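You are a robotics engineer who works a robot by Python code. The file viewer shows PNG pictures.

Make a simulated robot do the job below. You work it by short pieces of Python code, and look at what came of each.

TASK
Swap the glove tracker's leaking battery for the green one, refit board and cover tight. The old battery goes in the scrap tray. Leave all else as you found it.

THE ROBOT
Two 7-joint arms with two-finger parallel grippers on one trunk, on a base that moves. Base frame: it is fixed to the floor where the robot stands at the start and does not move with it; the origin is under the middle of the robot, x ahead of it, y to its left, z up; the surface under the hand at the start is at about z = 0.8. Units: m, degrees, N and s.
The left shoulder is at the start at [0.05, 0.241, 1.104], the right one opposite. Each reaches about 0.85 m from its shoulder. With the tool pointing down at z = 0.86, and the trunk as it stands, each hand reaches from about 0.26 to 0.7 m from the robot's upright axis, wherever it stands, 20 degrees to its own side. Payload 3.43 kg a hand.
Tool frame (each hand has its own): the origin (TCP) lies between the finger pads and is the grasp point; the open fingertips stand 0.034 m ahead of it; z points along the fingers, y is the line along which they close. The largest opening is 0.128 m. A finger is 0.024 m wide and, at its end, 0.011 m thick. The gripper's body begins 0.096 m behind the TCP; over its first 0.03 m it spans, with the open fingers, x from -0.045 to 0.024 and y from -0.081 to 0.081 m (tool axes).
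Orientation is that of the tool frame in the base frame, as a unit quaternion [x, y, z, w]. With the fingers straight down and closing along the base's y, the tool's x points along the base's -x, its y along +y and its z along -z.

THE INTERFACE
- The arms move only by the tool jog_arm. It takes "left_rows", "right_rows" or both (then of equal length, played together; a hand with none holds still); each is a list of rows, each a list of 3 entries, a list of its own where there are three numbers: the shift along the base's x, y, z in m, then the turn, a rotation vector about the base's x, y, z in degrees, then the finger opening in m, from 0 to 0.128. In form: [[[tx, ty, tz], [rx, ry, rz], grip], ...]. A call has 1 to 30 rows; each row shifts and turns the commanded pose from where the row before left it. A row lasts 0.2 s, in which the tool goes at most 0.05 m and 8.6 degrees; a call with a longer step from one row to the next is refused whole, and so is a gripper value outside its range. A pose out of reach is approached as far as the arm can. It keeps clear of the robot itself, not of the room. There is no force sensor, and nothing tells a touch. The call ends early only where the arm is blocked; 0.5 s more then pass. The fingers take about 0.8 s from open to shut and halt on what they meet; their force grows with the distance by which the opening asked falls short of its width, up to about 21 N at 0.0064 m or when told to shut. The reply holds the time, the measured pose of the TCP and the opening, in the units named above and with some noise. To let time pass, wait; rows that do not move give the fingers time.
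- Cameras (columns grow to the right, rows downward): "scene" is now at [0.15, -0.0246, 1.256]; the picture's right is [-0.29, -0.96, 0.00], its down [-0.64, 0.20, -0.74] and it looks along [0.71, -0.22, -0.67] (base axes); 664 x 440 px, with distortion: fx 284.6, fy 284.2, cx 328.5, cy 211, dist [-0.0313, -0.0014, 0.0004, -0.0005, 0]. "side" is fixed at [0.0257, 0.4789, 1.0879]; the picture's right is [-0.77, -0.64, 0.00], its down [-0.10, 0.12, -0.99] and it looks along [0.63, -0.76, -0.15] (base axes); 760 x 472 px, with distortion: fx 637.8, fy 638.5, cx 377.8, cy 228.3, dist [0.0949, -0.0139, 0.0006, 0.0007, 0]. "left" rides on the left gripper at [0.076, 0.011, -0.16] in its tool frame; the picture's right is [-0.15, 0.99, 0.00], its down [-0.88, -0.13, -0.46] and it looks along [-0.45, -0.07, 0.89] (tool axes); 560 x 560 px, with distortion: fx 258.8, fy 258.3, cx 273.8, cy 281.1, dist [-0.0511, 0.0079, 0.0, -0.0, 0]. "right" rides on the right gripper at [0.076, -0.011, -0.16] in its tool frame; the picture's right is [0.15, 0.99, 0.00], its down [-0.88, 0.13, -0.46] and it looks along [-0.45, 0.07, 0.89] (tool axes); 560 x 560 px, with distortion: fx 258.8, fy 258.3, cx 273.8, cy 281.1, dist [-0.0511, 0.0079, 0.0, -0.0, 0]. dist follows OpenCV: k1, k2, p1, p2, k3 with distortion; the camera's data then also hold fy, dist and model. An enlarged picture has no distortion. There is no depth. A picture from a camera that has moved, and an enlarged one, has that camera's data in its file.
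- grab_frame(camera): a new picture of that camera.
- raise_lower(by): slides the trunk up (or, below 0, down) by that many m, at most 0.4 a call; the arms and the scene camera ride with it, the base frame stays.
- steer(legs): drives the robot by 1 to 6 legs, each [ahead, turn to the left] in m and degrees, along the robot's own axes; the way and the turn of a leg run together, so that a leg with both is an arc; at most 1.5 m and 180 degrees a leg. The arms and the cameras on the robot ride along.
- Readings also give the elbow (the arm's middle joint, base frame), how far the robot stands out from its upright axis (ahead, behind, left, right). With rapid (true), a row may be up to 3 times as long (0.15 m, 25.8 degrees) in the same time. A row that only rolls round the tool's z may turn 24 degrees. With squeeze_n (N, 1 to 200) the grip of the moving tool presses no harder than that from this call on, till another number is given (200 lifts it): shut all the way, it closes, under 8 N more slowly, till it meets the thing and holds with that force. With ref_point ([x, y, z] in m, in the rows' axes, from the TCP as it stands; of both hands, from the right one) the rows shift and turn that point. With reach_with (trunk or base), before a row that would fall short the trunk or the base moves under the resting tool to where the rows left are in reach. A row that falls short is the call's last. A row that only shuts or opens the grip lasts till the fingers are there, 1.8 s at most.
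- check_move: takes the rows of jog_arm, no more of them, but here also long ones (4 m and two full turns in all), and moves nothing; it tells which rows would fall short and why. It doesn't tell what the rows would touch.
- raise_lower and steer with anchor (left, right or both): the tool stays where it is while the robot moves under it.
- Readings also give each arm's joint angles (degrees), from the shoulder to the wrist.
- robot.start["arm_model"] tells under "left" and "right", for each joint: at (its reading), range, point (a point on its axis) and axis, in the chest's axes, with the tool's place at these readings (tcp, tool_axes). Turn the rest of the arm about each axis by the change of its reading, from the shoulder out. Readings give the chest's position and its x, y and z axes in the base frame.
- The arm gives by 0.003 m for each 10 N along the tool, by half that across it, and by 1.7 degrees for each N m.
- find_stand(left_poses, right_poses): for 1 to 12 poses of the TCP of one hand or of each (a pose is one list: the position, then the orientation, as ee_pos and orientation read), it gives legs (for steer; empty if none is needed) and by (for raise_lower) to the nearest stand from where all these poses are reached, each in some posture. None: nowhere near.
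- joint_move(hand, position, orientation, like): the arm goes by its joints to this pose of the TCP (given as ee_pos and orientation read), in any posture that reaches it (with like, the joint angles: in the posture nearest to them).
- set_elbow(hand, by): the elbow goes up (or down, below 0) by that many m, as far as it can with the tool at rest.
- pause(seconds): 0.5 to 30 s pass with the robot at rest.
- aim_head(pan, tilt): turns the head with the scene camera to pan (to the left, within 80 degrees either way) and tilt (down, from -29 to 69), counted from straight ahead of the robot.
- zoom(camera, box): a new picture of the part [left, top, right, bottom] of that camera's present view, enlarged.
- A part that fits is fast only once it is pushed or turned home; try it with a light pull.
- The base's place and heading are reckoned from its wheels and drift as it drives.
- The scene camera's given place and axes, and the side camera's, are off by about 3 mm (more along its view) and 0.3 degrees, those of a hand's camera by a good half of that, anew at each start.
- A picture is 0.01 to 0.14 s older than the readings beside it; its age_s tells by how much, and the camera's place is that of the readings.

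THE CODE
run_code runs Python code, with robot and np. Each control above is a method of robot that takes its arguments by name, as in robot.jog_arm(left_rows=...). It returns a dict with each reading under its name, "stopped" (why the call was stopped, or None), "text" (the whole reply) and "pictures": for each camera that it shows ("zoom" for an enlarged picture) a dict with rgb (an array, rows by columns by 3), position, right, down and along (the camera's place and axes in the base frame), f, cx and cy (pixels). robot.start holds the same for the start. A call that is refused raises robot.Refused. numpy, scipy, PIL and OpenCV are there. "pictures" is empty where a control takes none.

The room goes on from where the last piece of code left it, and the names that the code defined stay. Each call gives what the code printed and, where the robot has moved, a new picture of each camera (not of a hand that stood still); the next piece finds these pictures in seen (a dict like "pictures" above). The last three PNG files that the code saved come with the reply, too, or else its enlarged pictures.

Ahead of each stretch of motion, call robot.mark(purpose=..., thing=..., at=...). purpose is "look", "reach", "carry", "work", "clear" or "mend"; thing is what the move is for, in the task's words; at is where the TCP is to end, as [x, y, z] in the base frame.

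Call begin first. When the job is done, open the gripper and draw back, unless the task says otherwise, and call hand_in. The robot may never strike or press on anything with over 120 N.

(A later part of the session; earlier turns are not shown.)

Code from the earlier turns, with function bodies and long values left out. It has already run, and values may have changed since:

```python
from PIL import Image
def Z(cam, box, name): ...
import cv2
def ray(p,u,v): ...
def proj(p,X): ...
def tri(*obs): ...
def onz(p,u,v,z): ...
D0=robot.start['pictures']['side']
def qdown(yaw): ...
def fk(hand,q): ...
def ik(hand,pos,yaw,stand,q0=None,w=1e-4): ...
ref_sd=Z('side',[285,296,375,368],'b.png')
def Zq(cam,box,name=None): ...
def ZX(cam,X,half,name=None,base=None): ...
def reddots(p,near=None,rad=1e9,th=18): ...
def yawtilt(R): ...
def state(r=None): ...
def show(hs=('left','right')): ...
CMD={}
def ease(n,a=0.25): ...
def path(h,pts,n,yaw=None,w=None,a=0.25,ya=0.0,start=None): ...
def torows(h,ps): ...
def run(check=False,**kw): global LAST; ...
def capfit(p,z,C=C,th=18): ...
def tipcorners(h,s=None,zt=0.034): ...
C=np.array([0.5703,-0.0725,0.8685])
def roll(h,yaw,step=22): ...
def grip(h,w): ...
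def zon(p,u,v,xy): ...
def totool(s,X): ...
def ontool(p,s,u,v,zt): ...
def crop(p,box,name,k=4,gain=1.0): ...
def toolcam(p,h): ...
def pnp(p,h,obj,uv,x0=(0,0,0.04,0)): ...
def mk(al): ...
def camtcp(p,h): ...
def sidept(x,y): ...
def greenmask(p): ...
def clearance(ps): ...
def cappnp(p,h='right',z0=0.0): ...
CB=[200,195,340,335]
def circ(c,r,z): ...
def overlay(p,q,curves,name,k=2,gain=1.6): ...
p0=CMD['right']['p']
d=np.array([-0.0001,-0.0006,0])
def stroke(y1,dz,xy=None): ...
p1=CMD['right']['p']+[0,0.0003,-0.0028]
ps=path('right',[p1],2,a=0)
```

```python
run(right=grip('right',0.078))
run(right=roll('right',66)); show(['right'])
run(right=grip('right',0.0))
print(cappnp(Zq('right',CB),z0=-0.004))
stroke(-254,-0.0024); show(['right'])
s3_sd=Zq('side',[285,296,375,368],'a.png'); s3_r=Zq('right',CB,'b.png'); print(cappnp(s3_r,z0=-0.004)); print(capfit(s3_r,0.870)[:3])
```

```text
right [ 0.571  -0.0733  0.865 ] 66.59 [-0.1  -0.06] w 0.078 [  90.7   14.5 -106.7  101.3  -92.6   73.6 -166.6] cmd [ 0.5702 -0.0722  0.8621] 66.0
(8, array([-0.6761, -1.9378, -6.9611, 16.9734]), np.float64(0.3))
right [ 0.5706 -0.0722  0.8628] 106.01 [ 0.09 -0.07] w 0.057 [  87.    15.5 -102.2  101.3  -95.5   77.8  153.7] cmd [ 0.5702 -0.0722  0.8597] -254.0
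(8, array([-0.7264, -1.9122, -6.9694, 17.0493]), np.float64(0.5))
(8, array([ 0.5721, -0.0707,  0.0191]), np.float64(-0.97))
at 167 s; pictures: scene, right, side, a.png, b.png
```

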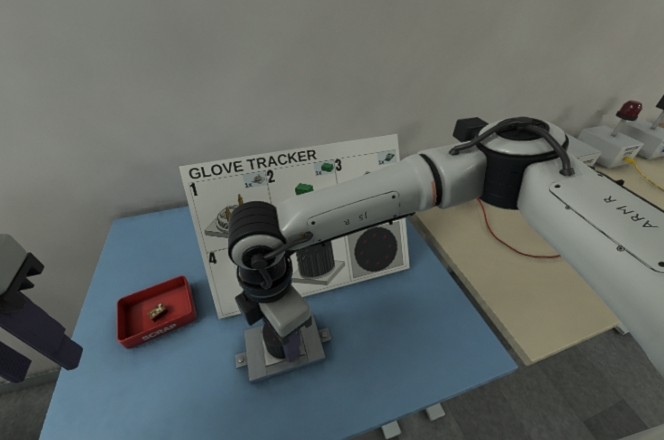

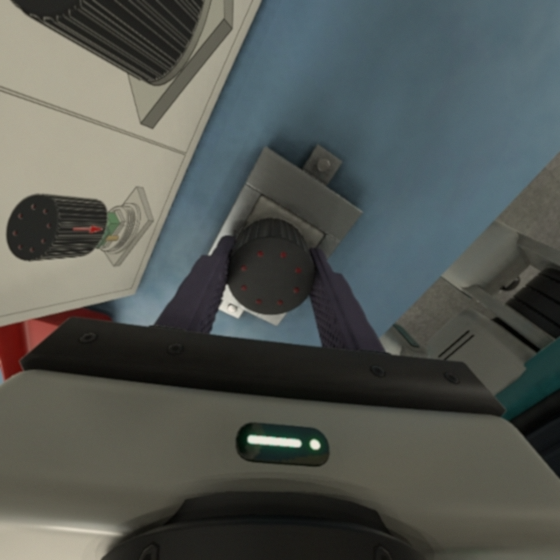

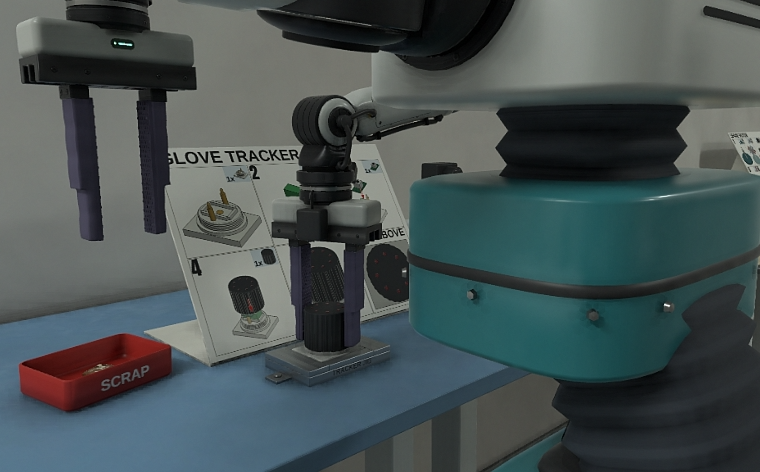

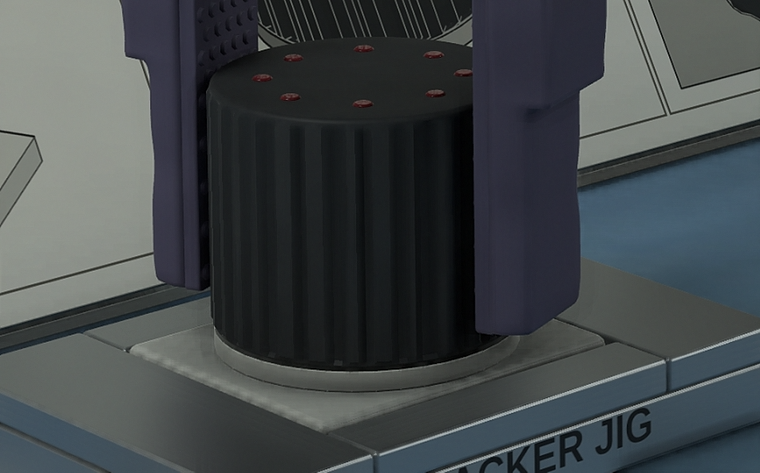

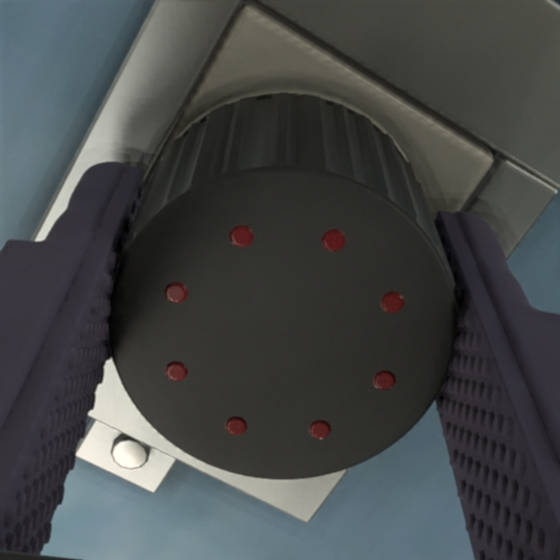

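```python
run(right=grip('right',0.078))
run(right=roll('right',-64))
run(right=grip('right',0.0)); show(['right'])
r0=cappnp(Zq('right',CB),z0=-0.006); print(r0); a0=r0[1][3]
def slip():
    r=cappnp(Zq('right',CB),z0=-0.006); return (r[1][3]-a0+22.5)%45-22.5, r
stroke(-64-112,-0.001); show(['right']); sl,r=slip(); print('slip',sl,r)
for k in range(5):
    if abs(sl)>2.5: break
    stroke(CMD['right']['yaw']-14,-0.0001); show(['right']); sl,r=slip(); print('slip',sl,r)
s4_sd=Zq('side',[285,296,375,368],'a.png'); s4_r=Zq('right',CB,'b.png')
```

```text
right [ 0.5706 -0.073   0.8606] -63.76 [-0.19  0.12] w 0.0574 [  90.    14.5 -106.6  101.3  -93.6   73.8  -36. ] cmd [ 0.5702 -0.0722  0.8597] -64.0
(8, array([ -0.8069,  -1.8977,  -9.0958, -17.8771]), np.float64(0.5))
right [ 0.5701 -0.073   0.86  ] -175.53 [0.22 0.24] w 0.0574 [  87.1   15.1 -103.6  100.9  -95.4   76.7   75.3] cmd [ 0.5702 -0.0722  0.8587] -176.0
slip -0.18314412830670435 (8, array([ -0.856 ,  -1.9393,  -9.2179, -18.0602]), np.float64(0.6))
right [ 0.5701 -0.0735  0.8607] 171.62 [0.12 0.11] w 0.0574 [  87.1   15.1 -103.9  100.8  -95.4   76.3   88.1] cmd [ 0.5702 -0.0722  0.8586] -190.0
slip -3.4200316335669676 (8, array([ -1.1171,  -1.86  ,  -9.1071, -21.2971]), np.float64(0.5))
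at 175 s; pictures: scene, right, side, a.png, b.png
```

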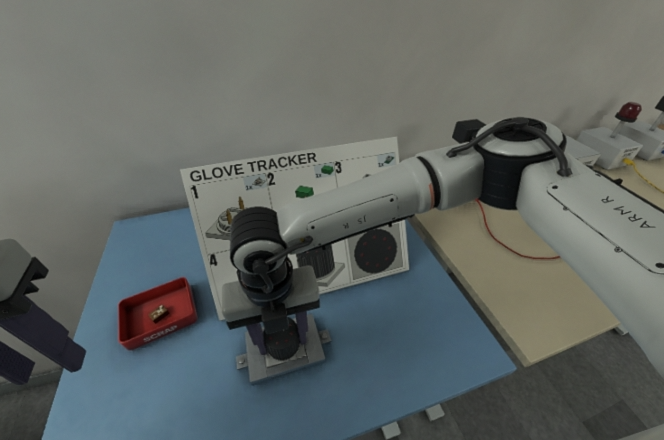

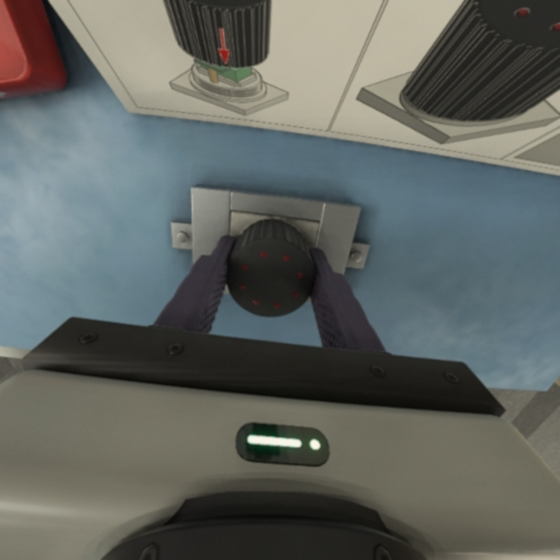

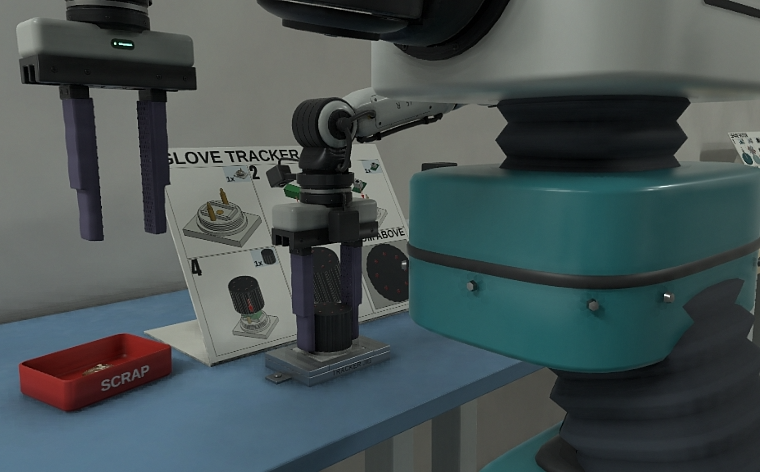

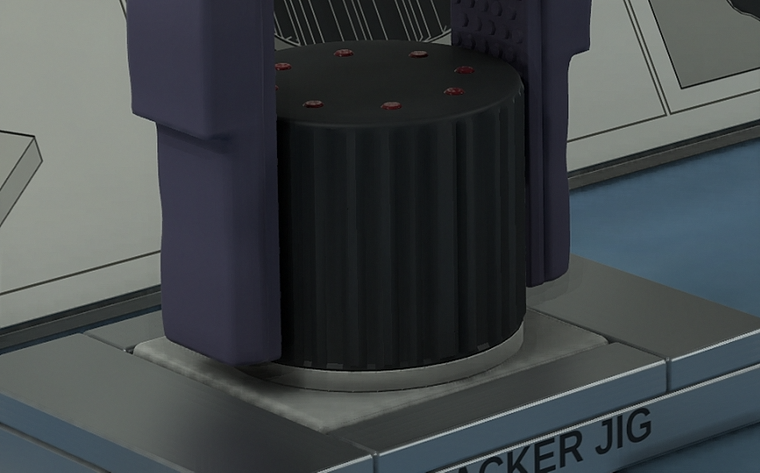

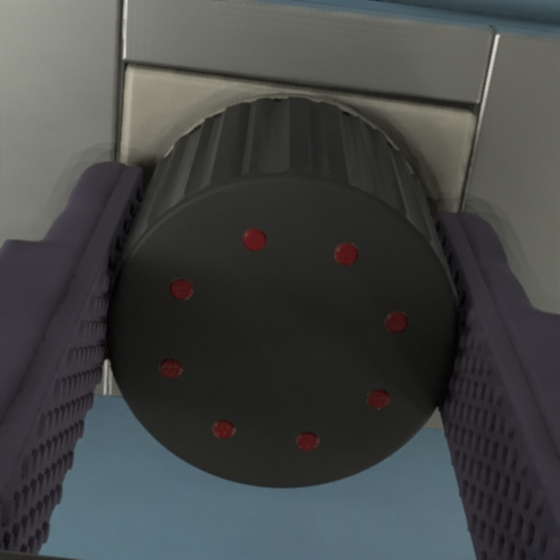

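```python
print(capfit(s4_r,0.869)[:3])
stroke(CMD['right']['yaw']-8,0.0); show(['right']); sl,r=slip(); print('slip',sl,r)
s5_r=Zq('right',CB); print(capfit(s5_r,0.869)[:3])
s5_sd=Zq('side',[285,296,375,368],'a.png')
```

```text
(8, array([ 0.5696, -0.0713,  0.0192]), np.float64(12.9))
right [ 0.57   -0.0729  0.8594] 163.09 [ 0.23 -0.03] w 0.0574 [  86.8   15.2 -103.5  100.7  -95.7   76.6   96.5] cmd [ 0.5702 -0.0722  0.8586] -198.0
slip -11.775251006076068 (8, array([-1.7558, -1.9233, -9.4981, 15.3476]), np.float64(0.6))
(8, array([ 0.5695, -0.0708,  0.0194]), np.float64(12.86))
at 176 s; pictures: scene, right, side, a.png
```

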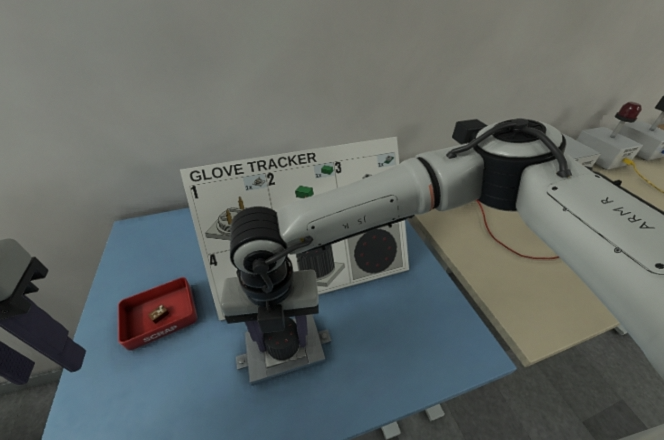

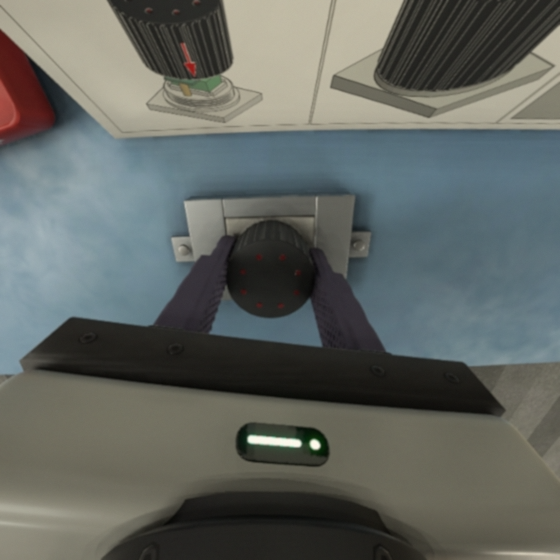

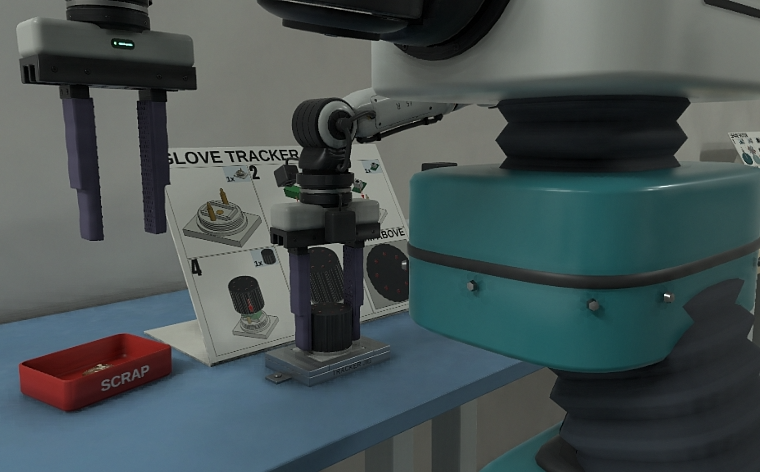

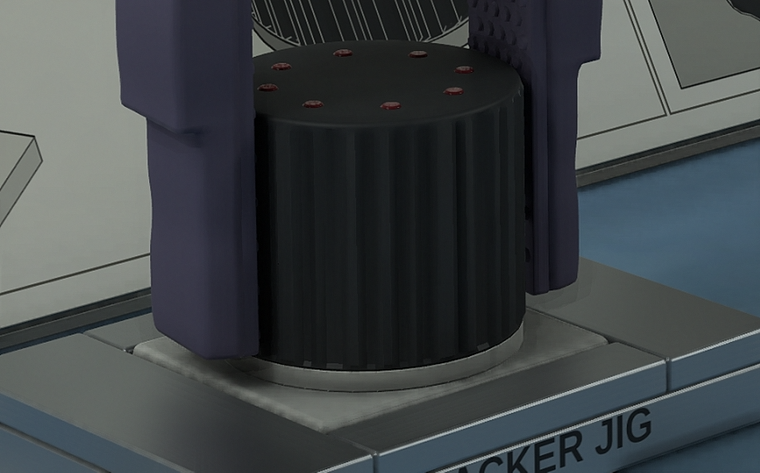

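```python
robot.mark(purpose='clear',thing='cover',at=[0.51,-0.25,1.0])
run(right=grip('right',0.085))
p0=CMD['right']['p']
a=path('right',[p0+[0,0,0.05]],4,a=0.2)
b=path('right',[p0+[0,0,0.12],[0.51,-0.25,1.0]],9,w=0.128,start=a[-1])
run(right=a+b); show()
e1=Zq('side',[285,296,375,368]); 
Image.fromarray(np.hstack([ref_sd['rgb'],e1['rgb']])).save('a.png')
e2=ZX('scene',[0.73,0.137,0.81],55,'b.png'); e3=ZX('scene',C,55,'c.png')
D1=robot.grab_frame(camera='side')['pictures']['side']
for n,(x0,y0,x1,y1) in dict(tray=(10,325,180,420),sheet=(150,215,300,370)).items():
    A=cv2.cvtColor(D0['rgb'][y0:y1,x0:x1],cv2.COLOR_RGB2GRAY).astype(np.float32); Bq=cv2.cvtColor(D1['rgb'][y0:y1,x0:x1],cv2.COLOR_RGB2GRAY).astype(np.float32)
    print(n,cv2.phaseCorrelate(A,Bq))
```

```text
left [0.5669 0.186  1.0292] -7.0 [ 0. -0.] w 0.0441 [102.2  61.2 -88.1 125.4 102.2 -96.9  65. ] cmd [0.57  0.185 1.03 ] -7.2
right [ 0.5093 -0.2505  1.0015] 162.28 [-0.26 -0.19] w 0.1278 [100.4  53.9 -91.5 127.1 -81.1  91.5  84. ] cmd [ 0.51 -0.25  1.  ] -198.0
tray ((0.0617183050558765, 0.005813498249928273), 0.7851959710871732)
sheet ((-0.03032315851267242, 6.49849414315895e-05), 0.8784507475296657)
at 179 s; pictures: scene, right, side, a.png, b.png, c.png
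```

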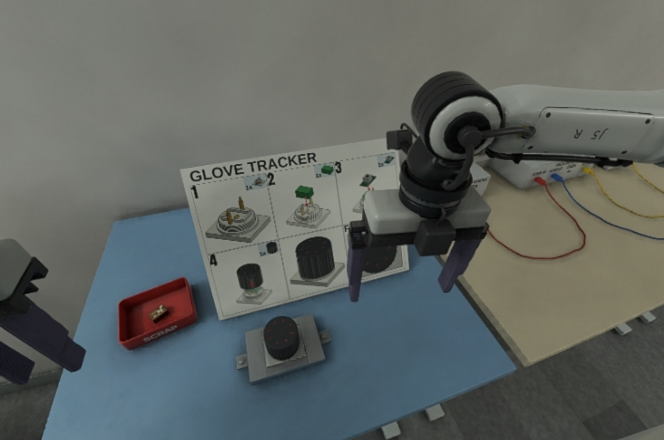

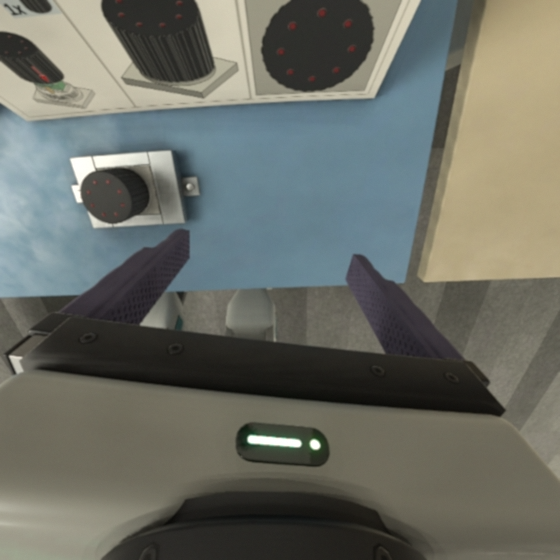

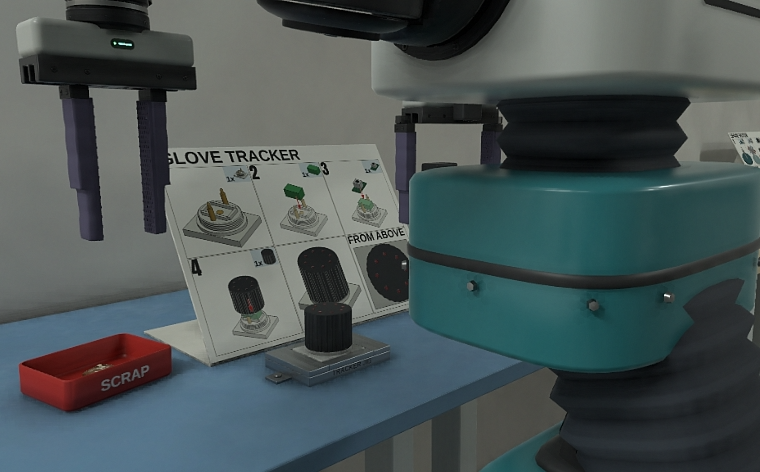

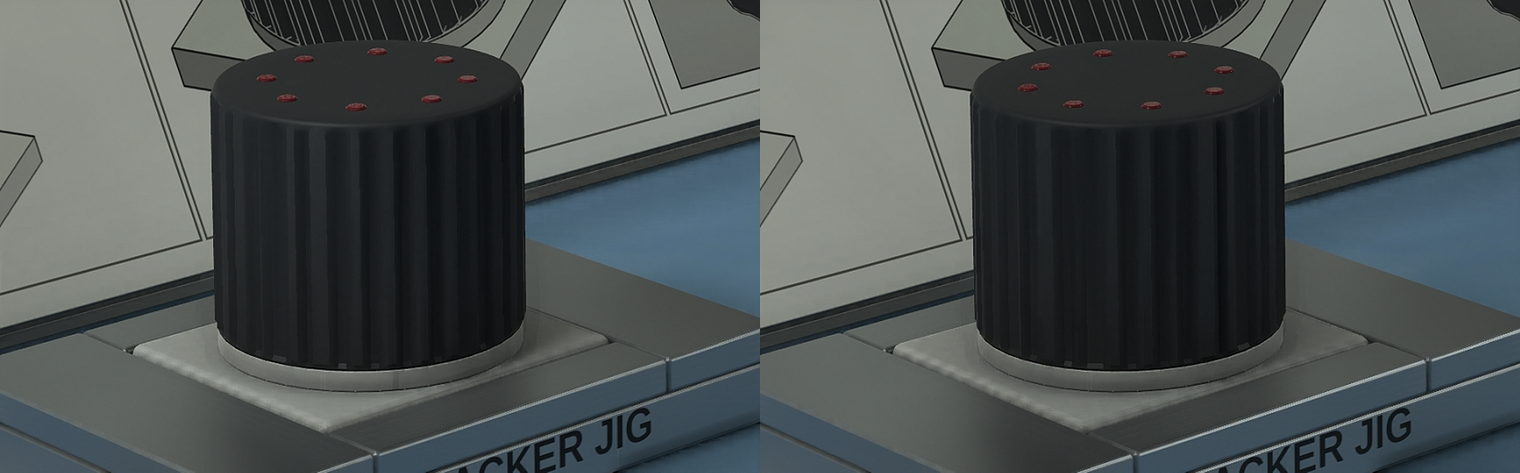

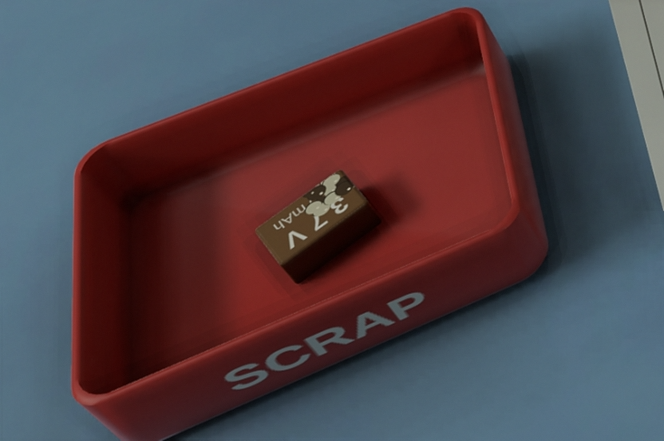

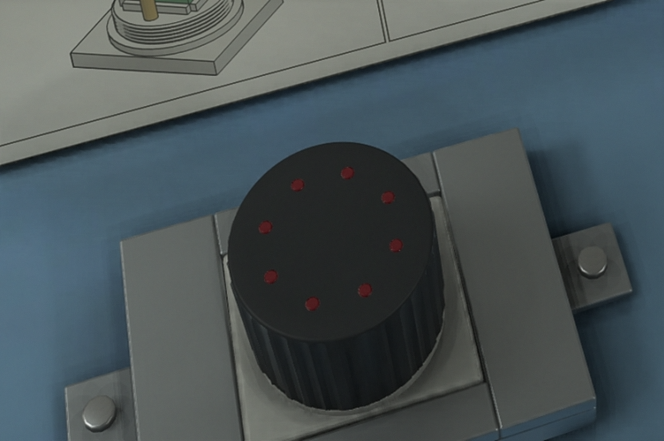

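Request:
hand_in()

```text
Handed in.
```

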